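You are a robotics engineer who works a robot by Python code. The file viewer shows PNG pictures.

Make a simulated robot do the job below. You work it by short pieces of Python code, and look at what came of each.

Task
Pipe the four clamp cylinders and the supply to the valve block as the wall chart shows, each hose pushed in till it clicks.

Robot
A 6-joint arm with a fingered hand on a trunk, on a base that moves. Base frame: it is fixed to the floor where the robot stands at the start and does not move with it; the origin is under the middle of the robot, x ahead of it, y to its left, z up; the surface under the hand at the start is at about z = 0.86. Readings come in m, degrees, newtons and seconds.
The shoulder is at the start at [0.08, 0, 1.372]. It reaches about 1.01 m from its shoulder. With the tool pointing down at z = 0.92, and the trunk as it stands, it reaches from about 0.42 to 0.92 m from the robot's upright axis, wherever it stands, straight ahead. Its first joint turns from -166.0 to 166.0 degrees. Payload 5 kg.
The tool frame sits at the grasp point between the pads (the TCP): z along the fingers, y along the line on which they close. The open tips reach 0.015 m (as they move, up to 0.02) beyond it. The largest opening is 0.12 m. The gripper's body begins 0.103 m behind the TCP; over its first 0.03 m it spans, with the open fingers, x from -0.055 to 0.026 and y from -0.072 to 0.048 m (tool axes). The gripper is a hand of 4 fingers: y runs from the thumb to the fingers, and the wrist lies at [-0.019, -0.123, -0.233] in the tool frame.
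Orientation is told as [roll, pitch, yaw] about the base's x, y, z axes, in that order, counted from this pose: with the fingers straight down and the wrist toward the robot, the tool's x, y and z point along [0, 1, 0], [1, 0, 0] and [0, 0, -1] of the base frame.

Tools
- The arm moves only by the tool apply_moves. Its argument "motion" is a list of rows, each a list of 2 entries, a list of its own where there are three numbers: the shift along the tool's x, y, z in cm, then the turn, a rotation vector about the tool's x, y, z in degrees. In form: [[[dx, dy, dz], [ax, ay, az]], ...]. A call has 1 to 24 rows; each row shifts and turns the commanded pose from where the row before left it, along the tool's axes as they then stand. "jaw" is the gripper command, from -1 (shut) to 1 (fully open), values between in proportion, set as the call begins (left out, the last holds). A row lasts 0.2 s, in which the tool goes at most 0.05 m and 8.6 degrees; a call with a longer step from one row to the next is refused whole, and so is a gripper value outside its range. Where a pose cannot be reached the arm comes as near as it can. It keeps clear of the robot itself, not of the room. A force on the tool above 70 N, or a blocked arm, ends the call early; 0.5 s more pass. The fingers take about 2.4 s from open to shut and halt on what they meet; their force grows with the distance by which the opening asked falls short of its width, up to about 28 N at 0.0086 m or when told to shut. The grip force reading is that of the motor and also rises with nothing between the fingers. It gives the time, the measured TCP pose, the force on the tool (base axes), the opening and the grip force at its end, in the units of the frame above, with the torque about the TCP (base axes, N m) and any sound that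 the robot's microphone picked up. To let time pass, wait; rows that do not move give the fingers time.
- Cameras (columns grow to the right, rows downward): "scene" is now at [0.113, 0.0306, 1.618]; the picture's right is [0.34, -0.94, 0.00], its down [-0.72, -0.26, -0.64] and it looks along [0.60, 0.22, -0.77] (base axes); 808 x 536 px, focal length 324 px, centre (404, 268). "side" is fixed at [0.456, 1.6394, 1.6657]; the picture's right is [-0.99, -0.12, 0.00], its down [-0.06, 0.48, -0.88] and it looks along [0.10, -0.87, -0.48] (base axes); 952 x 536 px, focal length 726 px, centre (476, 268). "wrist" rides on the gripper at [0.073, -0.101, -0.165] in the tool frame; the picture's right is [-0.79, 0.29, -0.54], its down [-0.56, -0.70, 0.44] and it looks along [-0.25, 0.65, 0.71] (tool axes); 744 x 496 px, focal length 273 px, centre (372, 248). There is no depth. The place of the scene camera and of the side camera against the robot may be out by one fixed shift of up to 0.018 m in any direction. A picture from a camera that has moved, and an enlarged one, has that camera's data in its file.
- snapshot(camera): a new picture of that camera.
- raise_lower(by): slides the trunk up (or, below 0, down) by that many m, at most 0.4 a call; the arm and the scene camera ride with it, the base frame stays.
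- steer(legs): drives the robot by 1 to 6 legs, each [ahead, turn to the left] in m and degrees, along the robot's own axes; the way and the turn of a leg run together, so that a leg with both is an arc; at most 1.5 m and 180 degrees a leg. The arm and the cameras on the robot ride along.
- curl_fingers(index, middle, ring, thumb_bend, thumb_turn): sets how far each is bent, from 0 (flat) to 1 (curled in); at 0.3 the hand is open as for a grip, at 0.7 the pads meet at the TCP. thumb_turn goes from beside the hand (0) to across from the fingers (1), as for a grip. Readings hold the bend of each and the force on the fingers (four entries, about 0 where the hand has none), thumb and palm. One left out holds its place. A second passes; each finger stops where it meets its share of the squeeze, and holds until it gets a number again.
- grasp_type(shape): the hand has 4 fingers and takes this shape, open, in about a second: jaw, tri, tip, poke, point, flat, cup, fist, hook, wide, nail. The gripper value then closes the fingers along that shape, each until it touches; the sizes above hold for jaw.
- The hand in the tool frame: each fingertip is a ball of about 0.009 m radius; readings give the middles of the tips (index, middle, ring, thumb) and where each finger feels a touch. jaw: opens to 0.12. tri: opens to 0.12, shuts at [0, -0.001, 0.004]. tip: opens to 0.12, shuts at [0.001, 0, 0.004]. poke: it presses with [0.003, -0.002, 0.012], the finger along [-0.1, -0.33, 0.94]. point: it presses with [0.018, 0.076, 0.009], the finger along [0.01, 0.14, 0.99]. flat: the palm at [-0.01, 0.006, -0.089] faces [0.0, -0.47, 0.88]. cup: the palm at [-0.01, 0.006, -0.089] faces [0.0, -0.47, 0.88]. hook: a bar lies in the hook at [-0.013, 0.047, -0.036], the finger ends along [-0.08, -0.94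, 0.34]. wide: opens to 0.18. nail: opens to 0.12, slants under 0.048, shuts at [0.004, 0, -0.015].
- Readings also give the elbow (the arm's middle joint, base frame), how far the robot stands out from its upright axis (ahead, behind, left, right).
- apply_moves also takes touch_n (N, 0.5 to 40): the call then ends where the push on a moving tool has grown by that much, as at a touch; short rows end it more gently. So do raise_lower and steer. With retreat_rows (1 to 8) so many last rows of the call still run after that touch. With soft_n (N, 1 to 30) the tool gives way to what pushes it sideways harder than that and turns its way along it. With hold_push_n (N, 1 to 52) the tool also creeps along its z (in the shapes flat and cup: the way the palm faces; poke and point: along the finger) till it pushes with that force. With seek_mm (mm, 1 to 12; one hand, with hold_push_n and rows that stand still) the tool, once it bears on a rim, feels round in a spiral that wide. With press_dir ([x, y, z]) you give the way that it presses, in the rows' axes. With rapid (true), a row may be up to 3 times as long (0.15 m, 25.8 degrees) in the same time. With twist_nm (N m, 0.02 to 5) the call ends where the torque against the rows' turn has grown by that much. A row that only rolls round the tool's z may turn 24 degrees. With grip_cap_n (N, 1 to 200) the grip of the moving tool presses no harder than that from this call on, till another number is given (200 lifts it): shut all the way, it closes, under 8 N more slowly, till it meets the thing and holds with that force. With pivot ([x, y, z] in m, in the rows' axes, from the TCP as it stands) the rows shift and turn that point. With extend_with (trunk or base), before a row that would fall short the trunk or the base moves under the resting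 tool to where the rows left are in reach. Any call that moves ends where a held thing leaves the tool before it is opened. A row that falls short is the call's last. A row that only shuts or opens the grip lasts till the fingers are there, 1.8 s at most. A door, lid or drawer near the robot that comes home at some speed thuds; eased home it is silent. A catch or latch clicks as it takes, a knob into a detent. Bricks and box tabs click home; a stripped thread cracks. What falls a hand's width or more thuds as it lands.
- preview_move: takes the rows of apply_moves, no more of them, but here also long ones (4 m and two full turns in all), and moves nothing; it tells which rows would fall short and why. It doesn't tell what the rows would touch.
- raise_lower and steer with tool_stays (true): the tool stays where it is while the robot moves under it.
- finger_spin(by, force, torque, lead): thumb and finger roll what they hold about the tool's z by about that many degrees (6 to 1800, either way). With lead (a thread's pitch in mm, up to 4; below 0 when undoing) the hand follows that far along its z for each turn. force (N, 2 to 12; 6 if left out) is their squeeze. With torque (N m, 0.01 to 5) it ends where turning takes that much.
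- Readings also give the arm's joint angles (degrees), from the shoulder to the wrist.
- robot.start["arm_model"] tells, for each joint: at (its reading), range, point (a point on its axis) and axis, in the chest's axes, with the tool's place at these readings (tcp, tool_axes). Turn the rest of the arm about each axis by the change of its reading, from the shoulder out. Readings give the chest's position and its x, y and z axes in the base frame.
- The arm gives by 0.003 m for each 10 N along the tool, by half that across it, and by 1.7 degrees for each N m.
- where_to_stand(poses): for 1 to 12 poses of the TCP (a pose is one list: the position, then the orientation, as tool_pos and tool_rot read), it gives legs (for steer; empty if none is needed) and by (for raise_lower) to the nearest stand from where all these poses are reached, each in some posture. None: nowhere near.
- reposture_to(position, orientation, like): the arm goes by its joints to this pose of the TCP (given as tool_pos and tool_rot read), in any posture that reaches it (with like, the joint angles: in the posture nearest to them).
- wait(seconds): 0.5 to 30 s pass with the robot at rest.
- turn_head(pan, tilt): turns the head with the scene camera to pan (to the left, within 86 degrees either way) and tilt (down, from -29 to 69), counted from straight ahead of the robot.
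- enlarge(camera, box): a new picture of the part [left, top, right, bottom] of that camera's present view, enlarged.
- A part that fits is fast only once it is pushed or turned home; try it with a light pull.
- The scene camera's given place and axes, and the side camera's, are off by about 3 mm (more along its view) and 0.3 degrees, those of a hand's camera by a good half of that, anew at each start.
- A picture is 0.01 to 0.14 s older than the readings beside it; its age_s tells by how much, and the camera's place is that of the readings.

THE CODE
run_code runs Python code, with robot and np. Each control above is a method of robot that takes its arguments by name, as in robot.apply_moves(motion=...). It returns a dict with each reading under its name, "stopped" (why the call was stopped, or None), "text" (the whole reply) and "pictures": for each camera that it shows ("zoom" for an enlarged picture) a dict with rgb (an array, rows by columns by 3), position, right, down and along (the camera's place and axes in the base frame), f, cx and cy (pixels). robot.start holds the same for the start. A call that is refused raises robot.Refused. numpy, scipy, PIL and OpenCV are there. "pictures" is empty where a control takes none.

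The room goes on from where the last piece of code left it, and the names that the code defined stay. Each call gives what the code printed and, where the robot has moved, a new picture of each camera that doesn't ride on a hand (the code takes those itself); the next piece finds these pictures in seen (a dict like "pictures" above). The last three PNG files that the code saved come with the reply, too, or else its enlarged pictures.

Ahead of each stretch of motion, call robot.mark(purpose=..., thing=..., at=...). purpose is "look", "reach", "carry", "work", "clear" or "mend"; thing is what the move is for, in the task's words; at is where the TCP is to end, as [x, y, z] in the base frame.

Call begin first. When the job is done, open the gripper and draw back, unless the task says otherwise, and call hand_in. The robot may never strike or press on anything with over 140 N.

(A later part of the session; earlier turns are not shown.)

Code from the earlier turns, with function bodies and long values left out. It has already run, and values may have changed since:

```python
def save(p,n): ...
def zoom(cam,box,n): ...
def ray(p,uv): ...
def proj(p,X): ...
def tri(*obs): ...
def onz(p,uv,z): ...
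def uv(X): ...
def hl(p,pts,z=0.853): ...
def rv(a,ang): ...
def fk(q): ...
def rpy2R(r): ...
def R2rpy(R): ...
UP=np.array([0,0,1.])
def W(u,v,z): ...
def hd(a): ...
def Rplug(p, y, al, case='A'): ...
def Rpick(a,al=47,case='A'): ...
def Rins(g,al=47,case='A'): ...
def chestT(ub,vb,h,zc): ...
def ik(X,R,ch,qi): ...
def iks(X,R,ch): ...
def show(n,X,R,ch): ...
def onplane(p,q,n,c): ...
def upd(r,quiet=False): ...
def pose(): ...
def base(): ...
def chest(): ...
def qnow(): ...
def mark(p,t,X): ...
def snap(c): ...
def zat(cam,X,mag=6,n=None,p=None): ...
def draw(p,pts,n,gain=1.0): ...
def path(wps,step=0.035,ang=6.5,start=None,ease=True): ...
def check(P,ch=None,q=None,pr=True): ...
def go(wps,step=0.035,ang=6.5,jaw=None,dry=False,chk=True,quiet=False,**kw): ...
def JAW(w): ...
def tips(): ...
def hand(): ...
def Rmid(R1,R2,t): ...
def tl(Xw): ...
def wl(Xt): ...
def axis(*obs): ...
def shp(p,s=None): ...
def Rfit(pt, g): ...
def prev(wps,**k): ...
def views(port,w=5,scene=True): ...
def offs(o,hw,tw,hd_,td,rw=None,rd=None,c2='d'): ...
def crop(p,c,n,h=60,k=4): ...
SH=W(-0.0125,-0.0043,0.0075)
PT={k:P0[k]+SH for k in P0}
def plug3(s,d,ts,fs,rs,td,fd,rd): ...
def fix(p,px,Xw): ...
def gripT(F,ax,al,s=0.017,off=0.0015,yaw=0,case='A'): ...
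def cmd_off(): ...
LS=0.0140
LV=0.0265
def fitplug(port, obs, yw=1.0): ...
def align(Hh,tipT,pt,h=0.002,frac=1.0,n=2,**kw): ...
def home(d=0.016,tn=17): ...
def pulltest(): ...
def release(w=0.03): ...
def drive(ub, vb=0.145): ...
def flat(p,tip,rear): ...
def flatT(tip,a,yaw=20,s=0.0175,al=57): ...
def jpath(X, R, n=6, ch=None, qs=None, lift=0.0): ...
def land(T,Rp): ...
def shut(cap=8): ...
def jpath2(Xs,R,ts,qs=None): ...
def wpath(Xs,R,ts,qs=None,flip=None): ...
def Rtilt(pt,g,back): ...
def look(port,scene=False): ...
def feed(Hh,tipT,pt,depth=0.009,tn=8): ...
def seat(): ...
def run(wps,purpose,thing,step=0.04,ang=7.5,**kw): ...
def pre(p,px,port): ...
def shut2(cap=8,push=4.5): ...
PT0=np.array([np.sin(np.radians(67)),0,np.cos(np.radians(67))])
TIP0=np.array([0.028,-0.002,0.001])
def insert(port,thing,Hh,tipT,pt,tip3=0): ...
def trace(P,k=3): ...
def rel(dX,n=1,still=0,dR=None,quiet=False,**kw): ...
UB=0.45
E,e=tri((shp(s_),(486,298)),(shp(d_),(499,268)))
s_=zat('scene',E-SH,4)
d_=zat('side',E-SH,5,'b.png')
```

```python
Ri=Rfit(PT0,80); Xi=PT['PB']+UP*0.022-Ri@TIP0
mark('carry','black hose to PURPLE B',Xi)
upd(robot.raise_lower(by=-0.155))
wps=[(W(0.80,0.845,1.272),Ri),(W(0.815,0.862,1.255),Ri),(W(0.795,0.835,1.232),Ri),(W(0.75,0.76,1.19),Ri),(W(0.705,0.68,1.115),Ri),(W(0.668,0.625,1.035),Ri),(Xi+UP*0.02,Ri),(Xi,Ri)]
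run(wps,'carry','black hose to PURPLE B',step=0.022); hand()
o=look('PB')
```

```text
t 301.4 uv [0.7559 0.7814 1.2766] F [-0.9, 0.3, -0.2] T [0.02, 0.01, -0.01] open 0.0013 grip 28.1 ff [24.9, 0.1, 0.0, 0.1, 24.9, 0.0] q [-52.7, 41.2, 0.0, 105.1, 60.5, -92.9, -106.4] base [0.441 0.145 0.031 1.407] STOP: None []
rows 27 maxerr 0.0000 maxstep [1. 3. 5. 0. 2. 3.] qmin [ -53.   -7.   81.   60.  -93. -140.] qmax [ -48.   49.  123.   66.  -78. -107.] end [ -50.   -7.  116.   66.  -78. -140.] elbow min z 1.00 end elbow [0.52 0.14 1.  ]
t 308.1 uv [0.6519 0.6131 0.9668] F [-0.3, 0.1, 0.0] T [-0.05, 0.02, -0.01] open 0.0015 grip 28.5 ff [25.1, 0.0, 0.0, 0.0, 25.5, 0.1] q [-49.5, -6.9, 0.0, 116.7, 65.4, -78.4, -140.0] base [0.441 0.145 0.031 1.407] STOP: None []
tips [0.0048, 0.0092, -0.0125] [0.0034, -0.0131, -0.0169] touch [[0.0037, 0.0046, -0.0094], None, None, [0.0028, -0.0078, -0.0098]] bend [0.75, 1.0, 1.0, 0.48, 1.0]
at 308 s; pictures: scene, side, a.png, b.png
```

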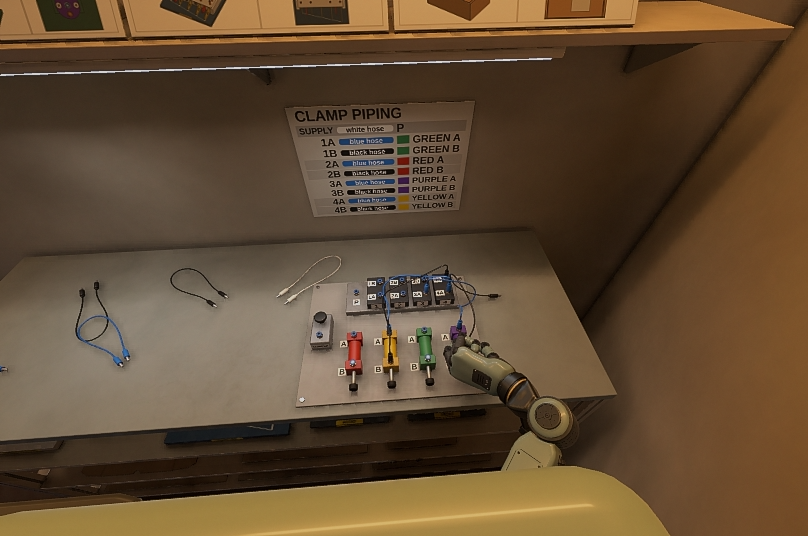

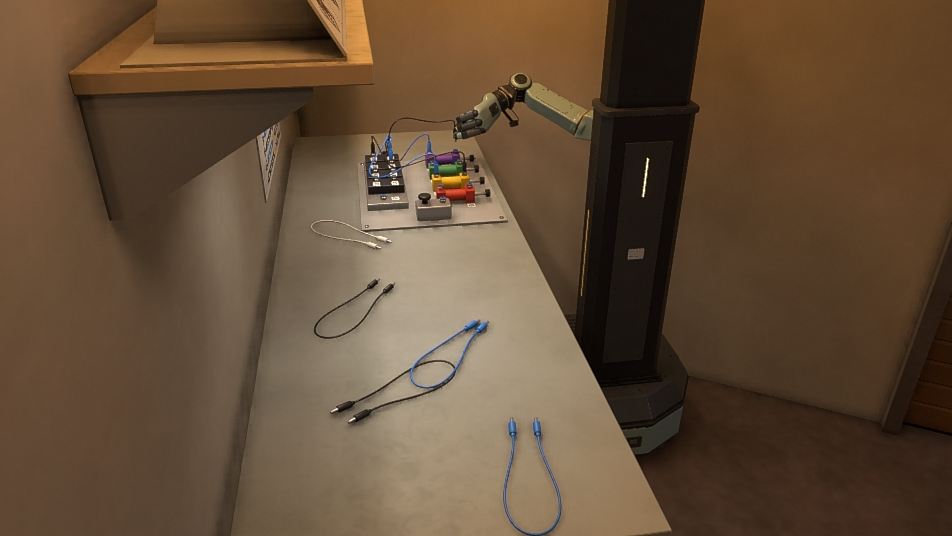

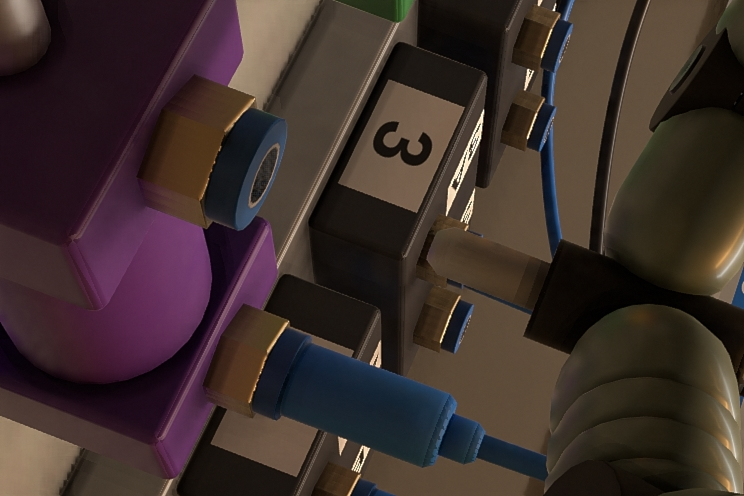

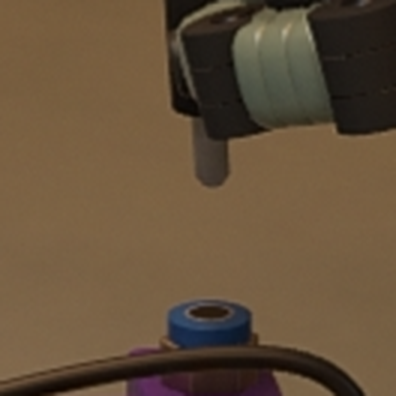

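```python
Hh,tipT,pt=fitplug('PB',[(o['w'],0,(264,175),{0:(429,249),LS:(545,291)}),(o['d'],1,(209,312),{0:(213,184),LS:(207,110)})])
align(Hh,tipT,pt,0.004,1.0,3)
o=look('PB')
```

```text
tipT [ 0.0288  0.0012 -0.0001] alpha 66.5 skew 1.6 sd [0.2 0.3 0.4 2.2 1.4] chi 5.3 grip from front 0.0146 off 0.0042
hole [0.6472 0.603  0.9179] map diff [-0.0032 -0.0013 -0.0003] hole-tip [-0.0016  0.0009 -0.0224] axis [-0.0233  0.0118 -0.9997]
t 309.2 uv [0.6475 0.6149 0.9478] F [0.2, -0.3, -0.3] T [0.02, -0.01, -0.01] open 0.0014 grip 27.9 ff [24.5, 0.0, 0.0, 0.0, 25.3, 0.0] q [-50.5, -7.6, 0.0, 114.9, 64.5, -76.6, -142.6] base [0.441 0.145 0.031 1.407] STOP: None []
at 309 s; pictures: scene, side, a.png, b.png
```

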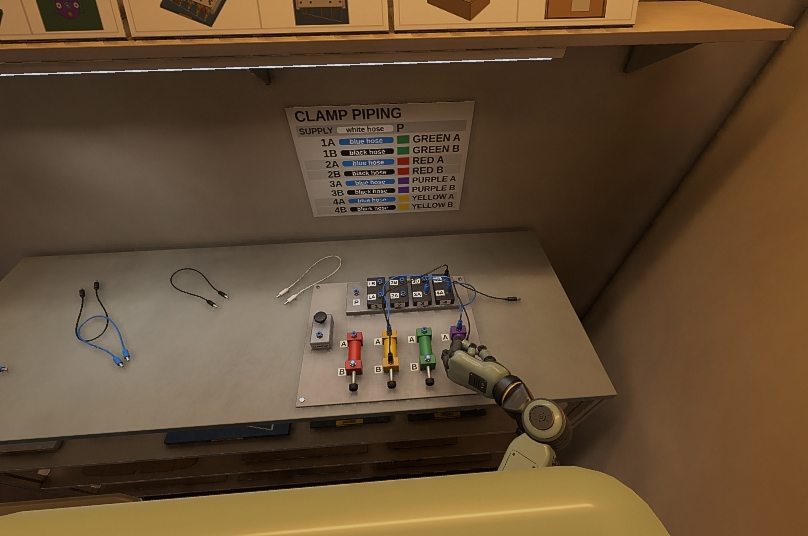

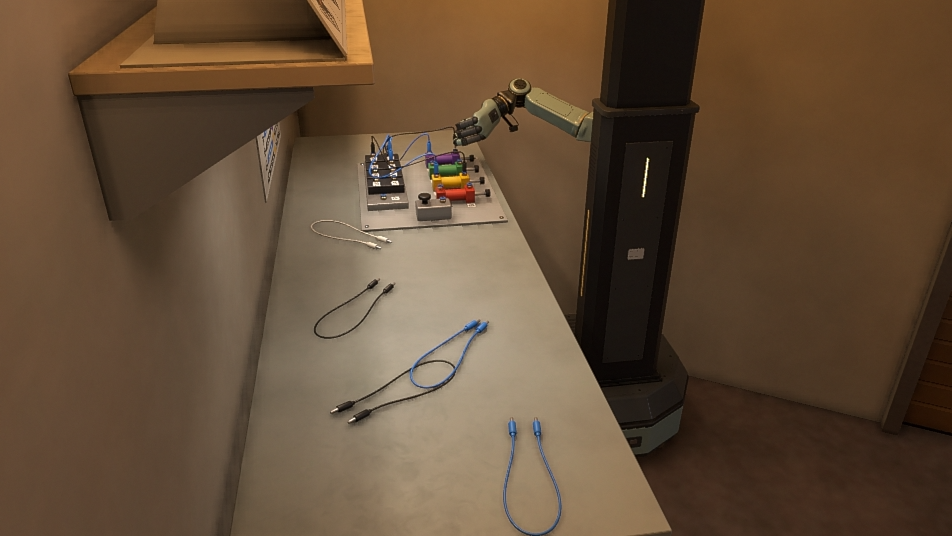

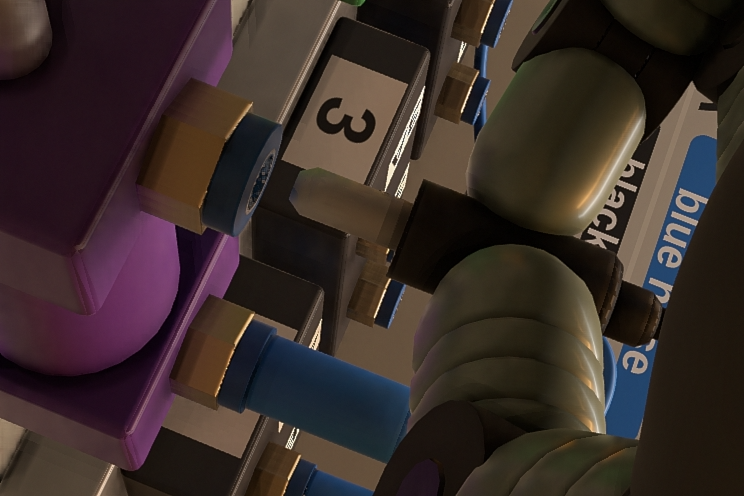

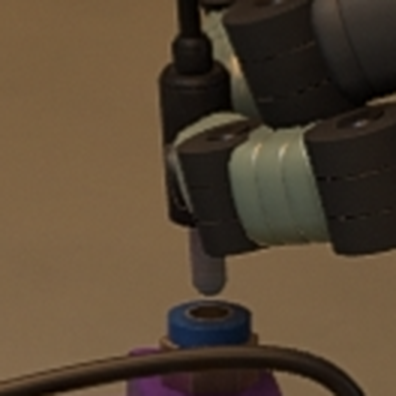

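```python
Hh,tipT,pt=fitplug('PB',[(o['w'],0,(260,180),{0:(295,190),LS:(408,230),LS+LV+0.005:(660,320)}),(o['d'],1,(209,312),{0:(210,293),LS:(204,219),LS+LV+0.005:(191,40)})])
ok=insert('PB','black hose into PURPLE B',Hh,tipT,pt)
o=look('PB')
s_=zat('scene',W(0.80,0.80,0.88)-SH,4,'c.png')
```

```text
tipT [ 0.028  -0.0011 -0.0004] alpha 68.9 skew -2.0 sd [0.2 0.3 0.4 0.8 0.6] chi 5.3 grip from front 0.0134 off 0.0051
hole [0.6479 0.6033 0.9178] map diff [-0.0026 -0.001  -0.0004] hole-tip [ 0.0006 -0.0001 -0.0045] axis [ 0.0519 -0.0475 -0.9975]
t 312.1 uv [0.6502 0.6136 0.9345] F [0.4, 2.4, 2.2] T [0.06, 0.03, 0.0] open 0.0014 grip 28.2 ff [26.5, 0.0, 0.1, 0.0, 24.8, 0.0] q [-49.8, -7.8, 0.0, 112.7, 65.6, -76.2, -145.0] base [0.441 0.145 0.031 1.407] STOP: stopped in row 7: the force on the tool changed by as much as was asked; the commanded pose now lies on the row's line, as far along as the tool got ["stopped in row 7: the force on the tool changed by as much as was asked; the commanded pose now lies on the row's line, as far along as the tool got"]
tips [0.0048, 0.0092, -0.0125] [0.0034, -0.0131, -0.0169] touch [[0.0043, 0.0048, -0.01], None, None, [0.0029, -0.0065, -0.0091]] bend [0.74, 1.0, 1.0, 0.48, 1.0]
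depth 0.0088
NOT IN
at 312 s; pictures: scene, side, a.png, b.png, c.png
```

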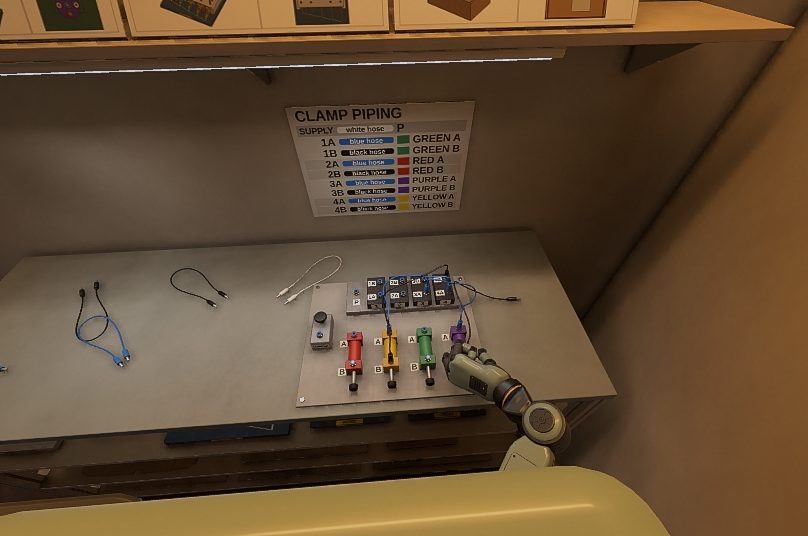

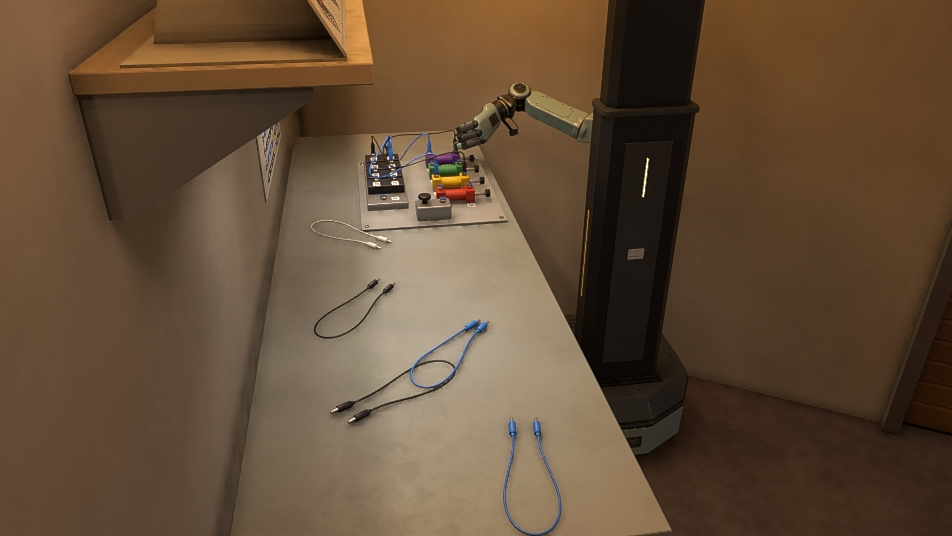

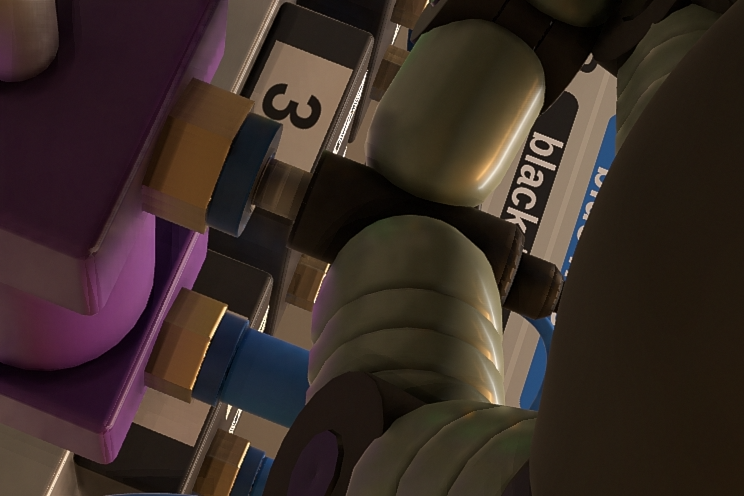

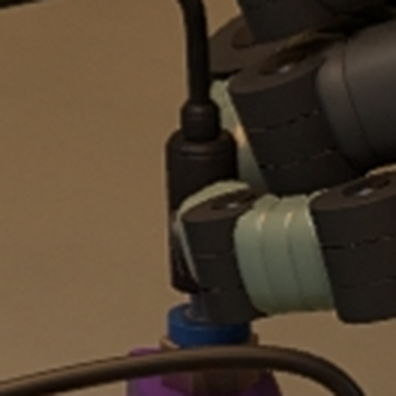

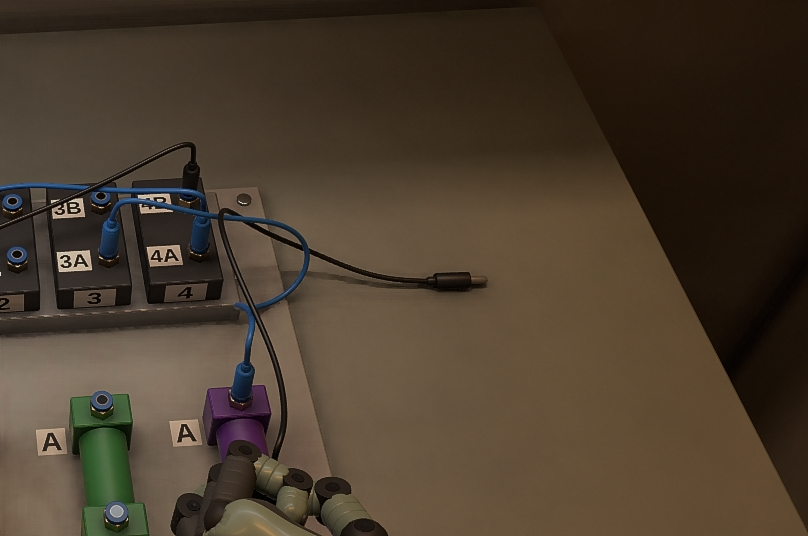

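```python
ok=seat()
o=look('PB')
```

```text
t 314.2 uv [0.6481 0.6122 0.9285] F [-0.7, -0.1, 2.0] T [0.08, 0.03, -0.02] open 0.0012 grip 27.7 ff [27.4, 0.0, 0.0, 0.0, 26.9, 0.0] q [-50.0, -7.9, 0.0, 111.8, 65.5, -75.8, -145.5] base [0.441 0.145 0.031 1.407] STOP: stopped in row 7: the force on the tool changed by as much as was asked; the commanded pose now lies on the row's line, as far along as the tool got ['heard: snap', "stopped in row 7: the force on the tool changed by as much as was asked; the commanded pose now lies on the row's line, as far along as the tool got"]
tips [0.0048, 0.0092, -0.0125] [0.0022, -0.0128, -0.0164] touch [[0.0043, 0.0054, -0.0093], None, None, [0.0012, -0.0062, -0.0093]] bend [0.74, 1.0, 1.0, 0.48, 1.0]
t 315.1 uv [0.6502 0.6128 0.9294] F [-0.5, 0.7, -8.4] T [0.07, -0.1, 0.03] open 0.0013 grip 28.1 ff [26.1, 0.0, 0.0, 0.0, 26.1, 0.0] q [-50.0, -7.9, 0.0, 112.2, 65.4, -75.9, -145.3] base [0.441 0.145 0.031 1.406] STOP: None []
holds True
at 315 s; pictures: scene, side, a.png, b.png
```

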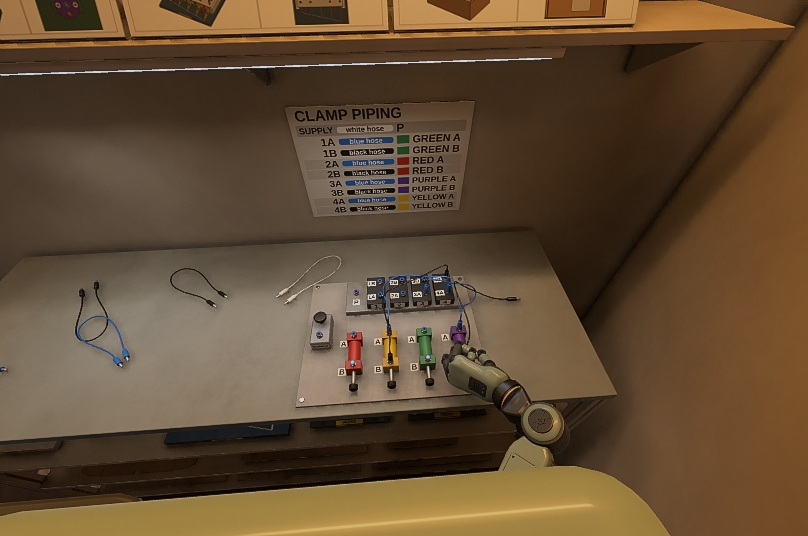

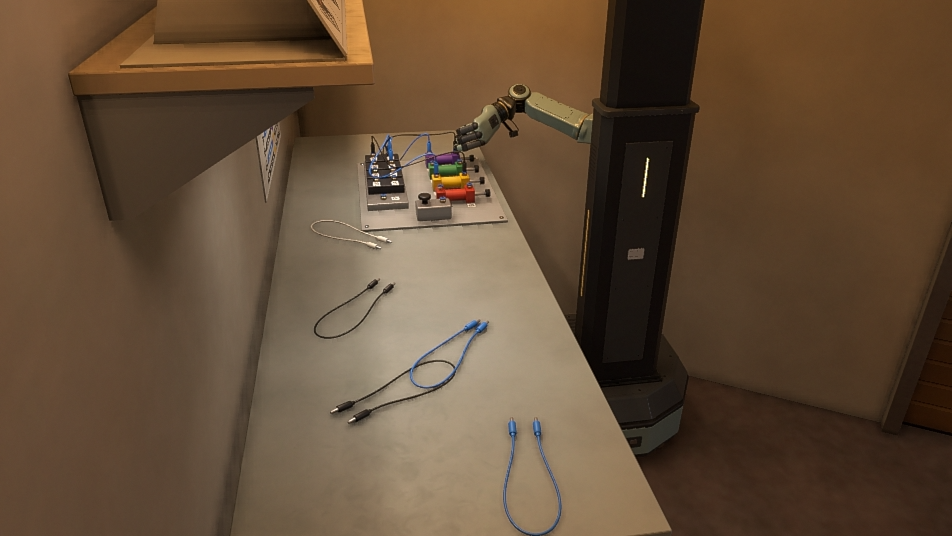

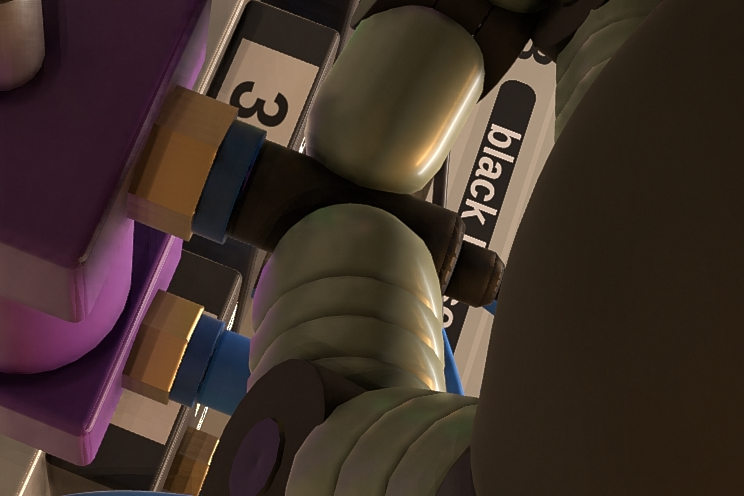

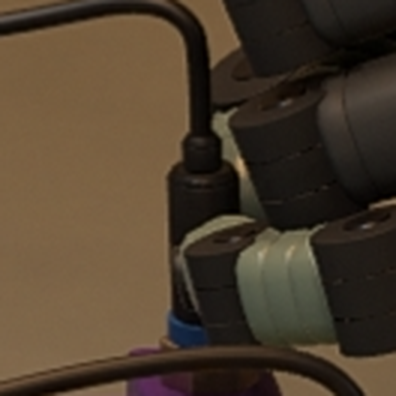

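```python
X,R=pose(); g=hd(80)
mark('clear','black hose in PURPLE B',X-g*0.04+UP*0.08)
release(0.028)
X,R=pose()
go([(X-g*0.025+UP*0.014,R),(X-g*0.04+UP*0.08,R)],step=0.025)
s_=zat('scene',W(0.85,0.79,0.87)-SH,6,'a.png'); d_=zat('side',W(0.85,0.79,0.87)-SH,6,'b.png')
```

```text
opened 0.0292 [0.2, -0.8, -0.5] 316.6
rows 6 maxerr 0.0000 maxstep [1. 2. 4. 0. 2. 3.] qmin [ -50.  -11.  112.   65.  -85. -146.] qmax [ -46.   -8.  127.   66.  -76. -135.] end [ -46.  -10.  127.   65.  -85. -135.] elbow min z 1.00 end elbow [0.5  0.12 1.  ]
t 318.3 uv [0.6421 0.5733 1.0085] F [-0.3, 0.7, 0.4] T [0.0, 0.02, 0.0] open 0.0286 grip 0.0 ff [0.1, 0.0, 0.0, 0.0, 0.1, 0.0] q [-46.1, -9.8, 0.0, 127.5, 64.9, -84.9, -134.6] base [0.441 0.145 0.031 1.406] STOP: None []
at 318 s; pictures: scene, side, a.png, b.png
```

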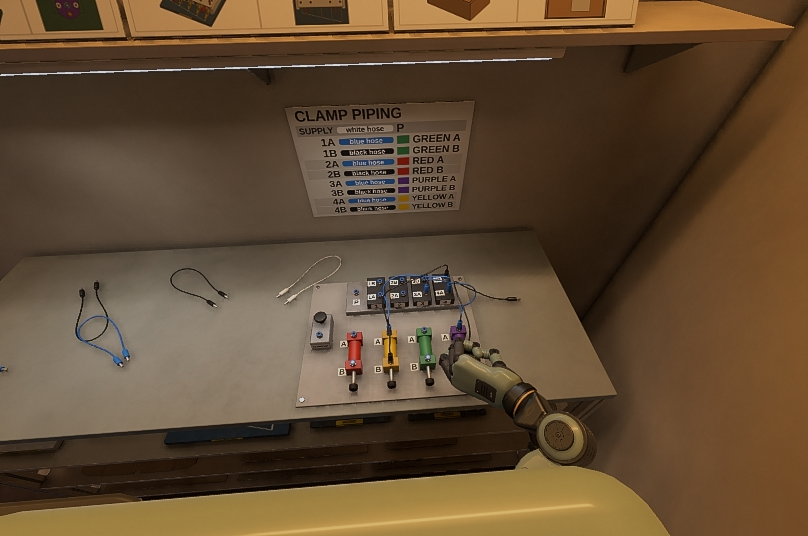

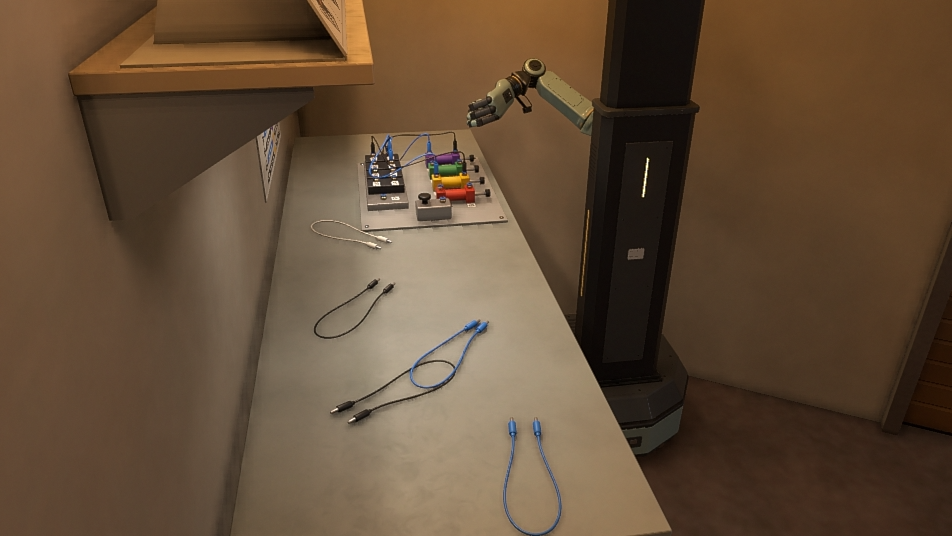

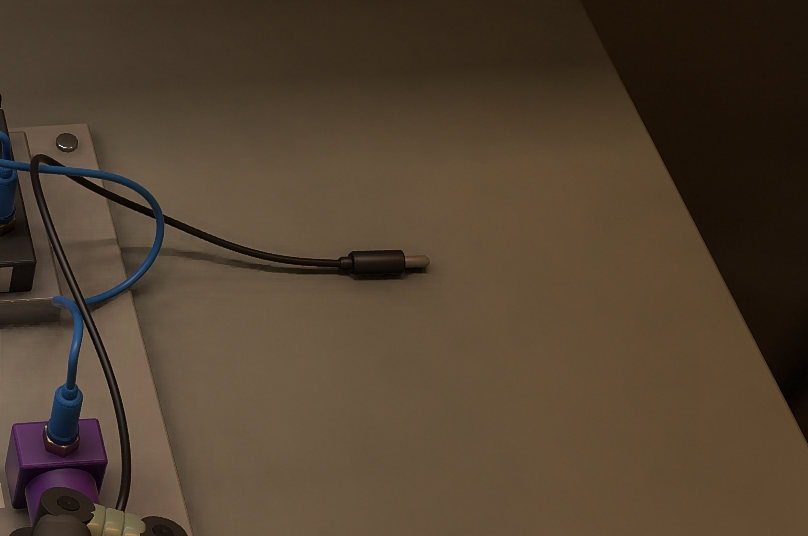

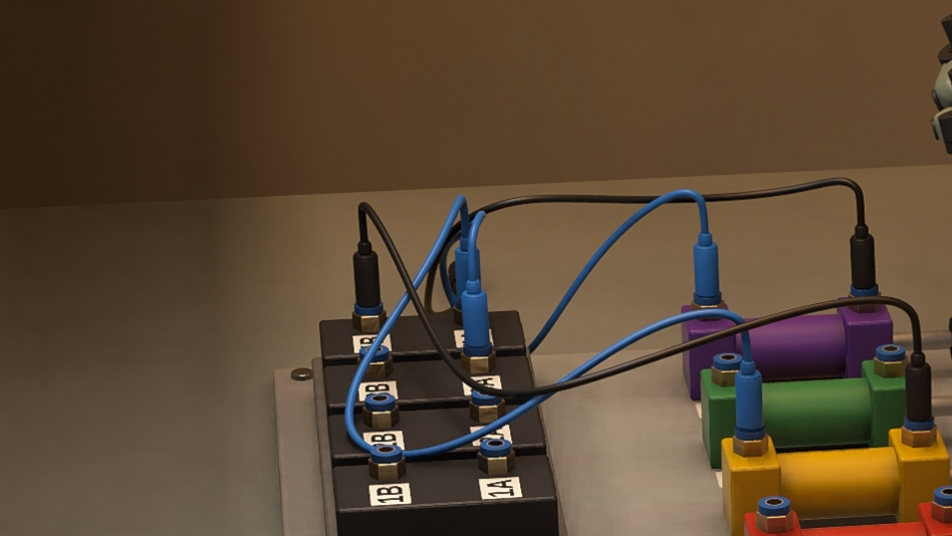

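```python
tp,a=flat(shp(s_),(428,261),(353,262)); a=(a+180)%360-180
for yaw in (15,25,32):
    for al in (57,):
        T,Rp=flatT(tp,a,yaw,0.0135,al)
        for ub,zc in ((0.441,1.30),(0.441,1.22),(0.54,1.30),(0.54,1.24)):
            show('yaw%d ub%.2f z%.2f'%(yaw,ub,zc),T,Rp,chestT(ub,0.145,0,zc))
for g in (-10,-20):
    Ri=Rfit(PT0,g); Xi=PT['3B']+UP*0.0-Ri@TIP0
    for ub,zc in ((0.441,1.30),(0.441,1.38),(0.54,1.30),(0.54,1.38)):
        show('3B g%d ub%.2f z%.2f'%(g,ub,zc),Xi,Ri,chestT(ub,0.145,0,zc))
```

```text
tip [0.8656 0.7966 0.8665] len 0.0385 dir 356.9
yaw15 ub0.44 z1.30 wrist [0.68 0.89 1.04] dist 0.803 []
yaw15 ub0.44 z1.22 wrist [0.68 0.89 1.04] dist 0.781 []
yaw15 ub0.54 z1.30 wrist [0.68 0.89 1.04] dist 0.789 []
yaw15 ub0.54 z1.24 wrist [0.68 0.89 1.04] dist 0.772 []
yaw25 ub0.44 z1.30 wrist [0.66 0.86 1.04] dist 0.773 []
yaw25 ub0.44 z1.22 wrist [0.66 0.86 1.04] dist 0.750 [([-79, 68, 17, -45, -102, 155], [0.6, 0.53, 1.11]), ([-79, 68, 17, 135, 102, -25], [0.6, 0.53, 1.11]), ([-79, 73, 7, 135, 98, -21], [0.6, 0.54, 1.14])]
yaw25 ub0.54 z1.30 wrist [0.66 0.86 1.04] dist 0.761 []
yaw25 ub0.54 z1.24 wrist [0.66 0.86 1.04] dist 0.743 [([-86, 61, 29, -44, -111, 157], [0.64, 0.52, 1.08]), ([-86, 61, 29, 136, 111, -23], [0.64, 0.52, 1.08])]
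yaw32 ub0.44 z1.30 wrist [0.66 0.84 1.04] dist 0.752 []
yaw32 ub0.44 z1.22 wrist [0.66 0.84 1.04] dist 0.728 [([-79, 57, 40, -48, -106, 141], [0.59, 0.5, 1.03]), ([-79, 58, 40, 132, 106, -39], [0.59, 0.5, 1.03])]
yaw32 ub0.54 z1.30 wrist [0.66 0.84 1.04] dist 0.740 [([-87, 55, 31, -45, -104, 155], [0.64, 0.5, 1.1]), ([-87, 55, 31, 135, 104, -25], [0.64, 0.5, 1.1])]
yaw32 ub0.54 z1.24 wrist [0.66 0.84 1.04] dist 0.722 [([-87, 54, 44, -48, -112, 146], [0.64, 0.5, 1.03]), ([-87, 54, 44, 132, 112, -34], [0.64, 0.5, 1.03])]
3B g-10 ub0.44 z1.30 wrist [0.36 0.77 1.06] dist 0.687 [([-105, 43, 60, -69, -80, -2], [0.44, 0.44, 1.03])]
3B g-10 ub0.44 z1.38 wrist [0.36 0.77 1.06] dist 0.719 [([-105, 43, 46, -72, -76, 11], [0.44, 0.44, 1.11]), ([-105, 43, 46, 108, 76, -169], [0.44, 0.44, 1.11])]
3B g-10 ub0.54 z1.30 wrist [0.36 0.77 1.06] dist 0.717 [([-113, 49, 47, -71, -86, 7], [0.49, 0.45, 1.06])]
3B g-10 ub0.54 z1.38 wrist [0.36 0.77 1.06] dist 0.748 [([-113, 54, 23, -73, -80, 24], [0.48, 0.47, 1.17]), ([-113, 54, 23, 107, 80, -155], [0.48, 0.47, 1.17])]
3B g-20 ub0.44 z1.30 wrist [0.35 0.81 1.06] dist 0.725 [([-105, 52, 42, -71, -87, 9], [0.43, 0.48, 1.08]), ([-105, 52, 42, 109, 87, -171], [0.43, 0.48, 1.08])]
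3B g-20 ub0.44 z1.38 wrist [0.35 0.81 1.06] dist 0.755 []
3B g-20 ub0.54 z1.30 wrist [0.35 0.81 1.06] dist 0.755 []
3B g-20 ub0.54 z1.38 wrist [0.35 0.81 1.06] dist 0.784 []
at 318 s; pictures: none, as the robot has not moved
```

```python
T,Rp=flatT(tp,a,28,0.0135)
show('T',T,Rp,chestT(0.441,0.145,0,1.22)); show('T+.03',T+UP*0.03,Rp,chestT(0.441,0.145,0,1.22))
Hv=T+UP*0.221
Xs=[W(0.66,0.60,1.09),W(0.70,0.66,1.16),W(0.75,0.72,1.18),W(0.80,0.77,1.15),W(0.83,0.79,1.11),Hv]
wps=wpath(Xs,Rp,[0.06,0.28,0.55,0.8,0.95])
P=go(wps,step=0.04,ang=7.5,dry=True); trace(P)
```

```text
T wrist [0.66 0.85 1.04] dist 0.741 [([-79, 62, 31, -47, -105, 147], [0.59, 0.51, 1.06]), ([-79, 62, 31, 133, 105, -33], [0.59, 0.52, 1.06])]
T+.03 wrist [0.66 0.85 1.07] dist 0.734 [([-79, 62, 36, -48, -109, 143], [0.59, 0.51, 1.06]), ([-79, 62, 36, 132, 109, -37], [0.59, 0.51, 1.06])]
to [ -79.   62.   37.  -48. -109.  143.]
rows 39 maxerr 0.0000 maxstep [ 2.  5. 13.  4.  2. 11.] qmin [ -79.  -10.   37.  -49. -111. -135.] qmax [-46.  62. 137.  65. -85. 143.] end [ -79.   62.   37.  -48. -109.  143.] elbow min z 1.00 end elbow [0.6  0.51 1.25]
[0.642 0.573 1.008] wrist [0.725 0.35  1.123] cam [0.71  0.378 1.01 ] plug [ 0.02 -0.01 -1.  ]
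[0.659 0.599 1.087] wrist [0.721 0.369 1.202] cam [0.71  0.398 1.089] plug [ 0.03 -0.02 -1.  ]
[0.68  0.63  1.134] wrist [0.713 0.401 1.261] cam [0.681 0.424 1.151] plug [-0.23 -0.1  -0.97]
[0.697 0.656 1.158] wrist [0.709 0.437 1.305] cam [0.654 0.46  1.204] plug [-0.5  -0.1  -0.86]
[0.713 0.677 1.168] wrist [0.706 0.461 1.32 ] cam [0.634 0.498 1.236] plug [-0.72  0.05 -0.69]
[0.727 0.694 1.175] wrist [0.702 0.484 1.334] cam [0.623 0.542 1.269] plug [-0.84  0.26 -0.48]
[0.74  0.709 1.179] wrist [0.703 0.51  1.348] cam [0.629 0.589 1.304] plug [-0.83  0.49 -0.25]
[0.755 0.725 1.18 ] wrist [0.703 0.536 1.356] cam [0.646 0.635 1.33 ] plug [-0.69  0.72 -0.05]
[0.77  0.741 1.174] wrist [0.688 0.563 1.35 ] cam [0.664 0.677 1.339] plug [-0.41  0.9   0.1 ]
[0.785 0.757 1.162] wrist [0.68  0.598 1.345] cam [0.693 0.714 1.343] plug [-0.07  0.97  0.21]
[0.801 0.771 1.149] wrist [0.679 0.638 1.342] cam [0.73  0.743 1.341] plug [0.3  0.92 0.26]
[0.818 0.783 1.129] wrist [0.658 0.696 1.321] cam [0.745 0.775 1.322] plug [0.62 0.73 0.28]
[0.834 0.793 1.102] wrist [0.655 0.774 1.295] cam [0.762 0.82  1.294] plug [0.83 0.5  0.25]
[0.843 0.799 1.077] wrist [0.661 0.85  1.262] cam [0.775 0.878 1.256] plug [0.89 0.42 0.17]
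[0.843 0.799 1.077] wrist [0.661 0.85  1.262] cam [0.775 0.878 1.256] plug [0.89 0.42 0.17]
at 318 s; pictures: none, as the robot has not moved
```

```python
run(wps,'reach','black hose, free end',step=0.04,ang=8,jaw=JAW(0.028))
mark('reach','black hose, free end',T+UP*0.035)
upd(robot.raise_lower(by=-0.186,touch_n=10))
w_=zat('wrist',tp-hd(a)*0.015,4,'a.png')
print(proj(w_,tp),proj(w_,tp-hd(a)*(LS+LV)))
d_=zat('side',W(0.66,0.75,0.98)-SH,5,'b.png')
```

```text
rows 37 maxerr 0.0000 maxstep [ 2.  5. 14.  4.  2. 11.] qmin [ -79.  -10.   37.  -49. -111. -135.] qmax [-46.  62. 137.  65. -85. 143.] end [ -79.   62.   37.  -48. -109.  143.] elbow min z 1.00 end elbow [0.6  0.51 1.25]
t 326.8 uv [0.8445 0.8001 1.0771] F [-0.9, -0.2, 0.1] T [-0.03, 0.0, 0.01] open 0.0286 grip 0.0 ff [0.1, 0.0, 0.1, 0.0, 0.0, 0.1] q [-79.1, 62.3, 0.0, 36.0, -48.2, -109.1, 143.5] base [0.441 0.145 0.031 1.406] STOP: None []
t 338.9 uv [0.8437 0.8009 0.8903] F [0.6, 0.9, -0.7] T [0.0, 0.01, 0.0] open 0.0286 grip 0.0 ff [0.0, 0.0, 0.0, 0.0, 0.1, 0.1] q [-79.1, 62.2, 0.0, 36.2, -48.2, -109.1, 143.3] base [0.441 0.145 0.031 1.221] STOP: None []
[323.903  202.0357] [465.151  332.9479]
at 339 s; pictures: scene, side, a.png, b.png
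```

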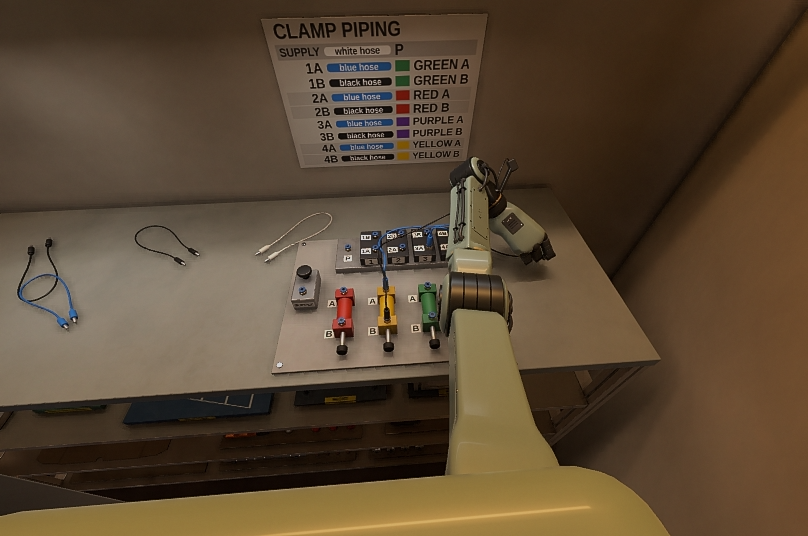

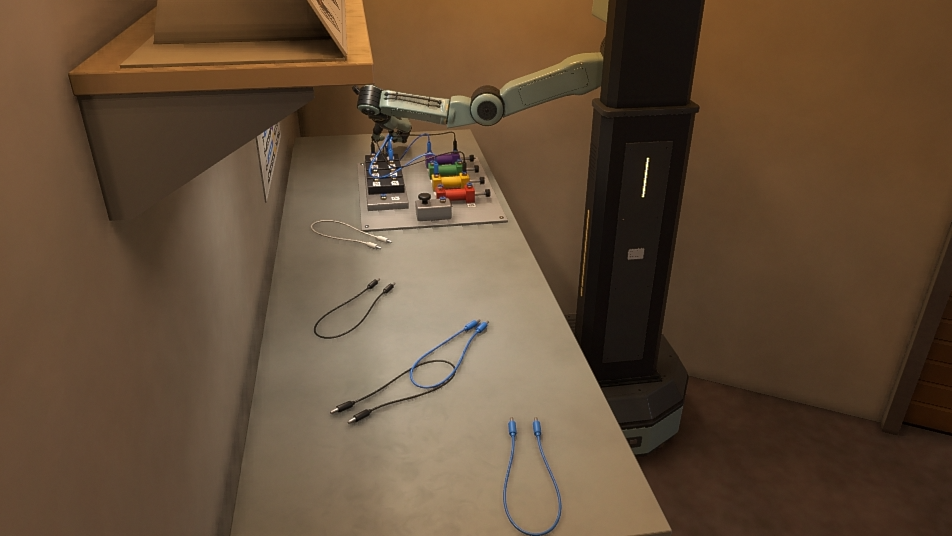

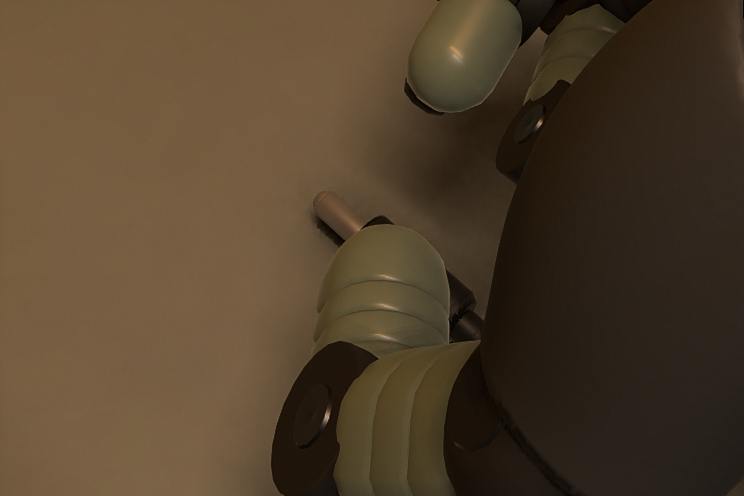

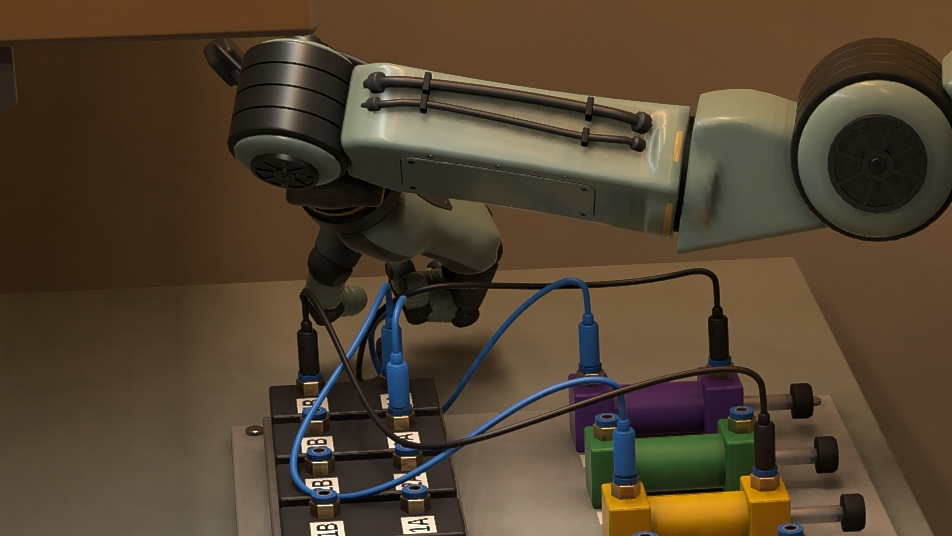

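```python
tp,a=flat(w_,(319,197),(456,315)); a=(a+180)%360-180
T,Rp=flatT(tp,a,25-a,0.0135)
mark('reach','black hose, free end',T)
land(T,Rp)
w1=zat('wrist',tp-hd(a)*0.015,4,'b.png')
if abs(pose()[0][2]-T[2])<0.003 and False: shut2()
```

```text
tip [0.8672 0.7964 0.8665] len 0.0384 dir 358.9
t 341.5 uv [0.8459 0.7963 0.856 ] F [0.2, -0.5, -0.4] T [0.03, 0.03, 0.03] open 0.0286 grip 0.0 ff [0.0, 0.0, 0.6, 0.0, 0.0, 0.2] q [-78.9, 61.3, 0.0, 32.3, -47.1, -105.7, 146.9] base [0.441 0.145 0.031 1.221] STOP: None []
tips [0.0041, 0.0233, -0.0146] [0.0027, -0.0245, -0.0166] touch [None, None, [-0.0438, 0.0291, -0.0328], None] bend [0.71, 0.93, 0.95, 0.48, 1.0]
[array([0.8517, 0.7733, 0.8704]), array([0.8295, 0.8156, 0.8715])]
at 342 s; pictures: scene, side, b.png
```

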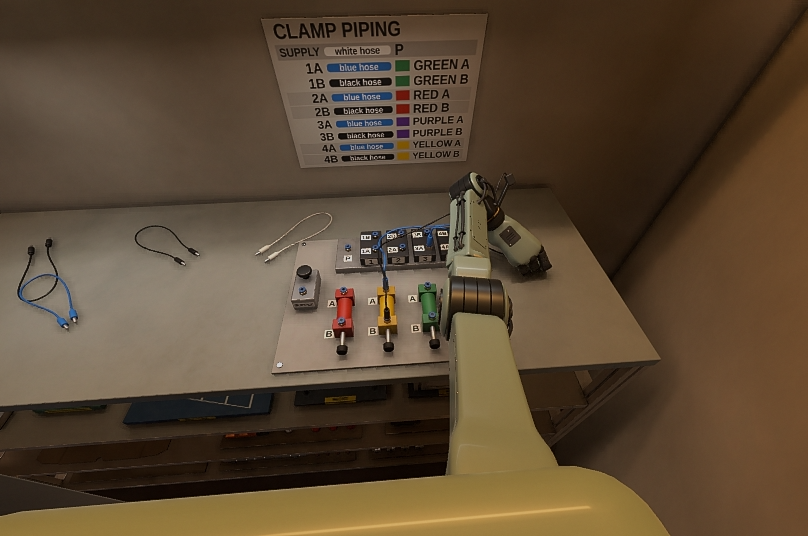

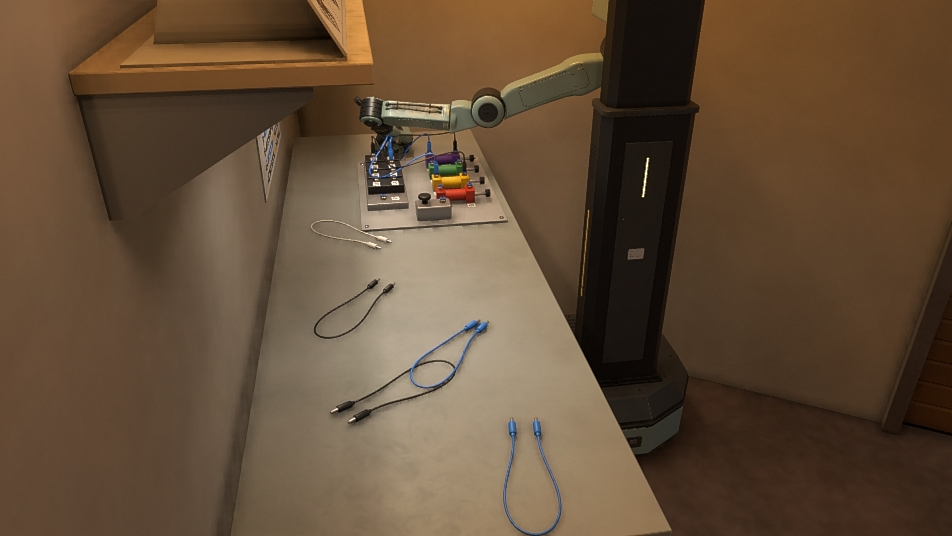

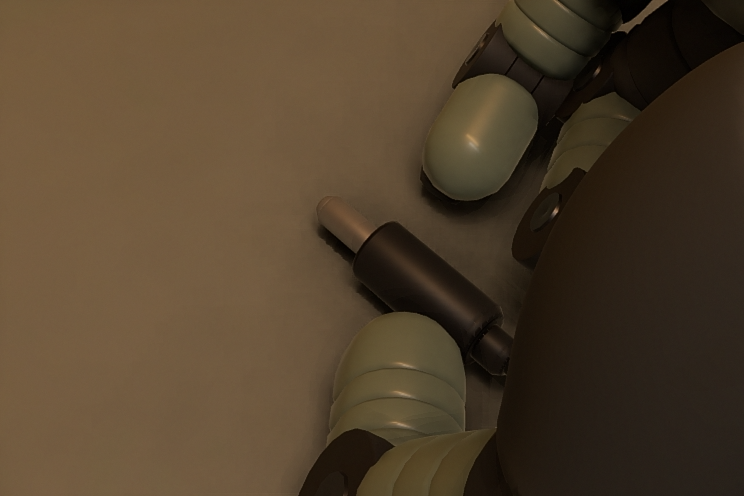

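```python
shut2()
w1=zat('wrist',tp-hd(a)*0.015,4,'a.png')
```

```text
tips [0.0046, 0.0108, -0.0153] [0.0034, -0.0165, -0.0169] touch [[0.0059, 0.005, -0.0114], None, [-0.0424, 0.0254, -0.0342], [-0.0006, -0.0141, -0.0112]] bend [0.74, 0.97, 0.98, 0.48, 1.0]
t 345.2 uv [0.8452 0.7954 0.8557] F [-1.6, 2.4, 4.6] T [0.04, 0.0, 0.01] open 0.0064 grip 8.1 ff [6.5, 0.0, 0.6, 0.0, 9.1, 0.1] q [-79.0, 61.6, 0.0, 31.3, -47.1, -105.5, 147.2] base [0.441 0.145 0.031 1.221] STOP: None []
tips [0.0053, 0.0121, -0.0155] [0.0031, -0.0138, -0.0173] touch [[0.0053, 0.004, -0.0123], None, [-0.0433, 0.0232, -0.0345], [0.0009, -0.0103, -0.012]] bend [0.75, 0.98, 1.0, 0.48, 1.0]
[array([0.8467, 0.7828, 0.8716]), array([0.8332, 0.8051, 0.8719])]
at 345 s; pictures: scene, side, a.png
```

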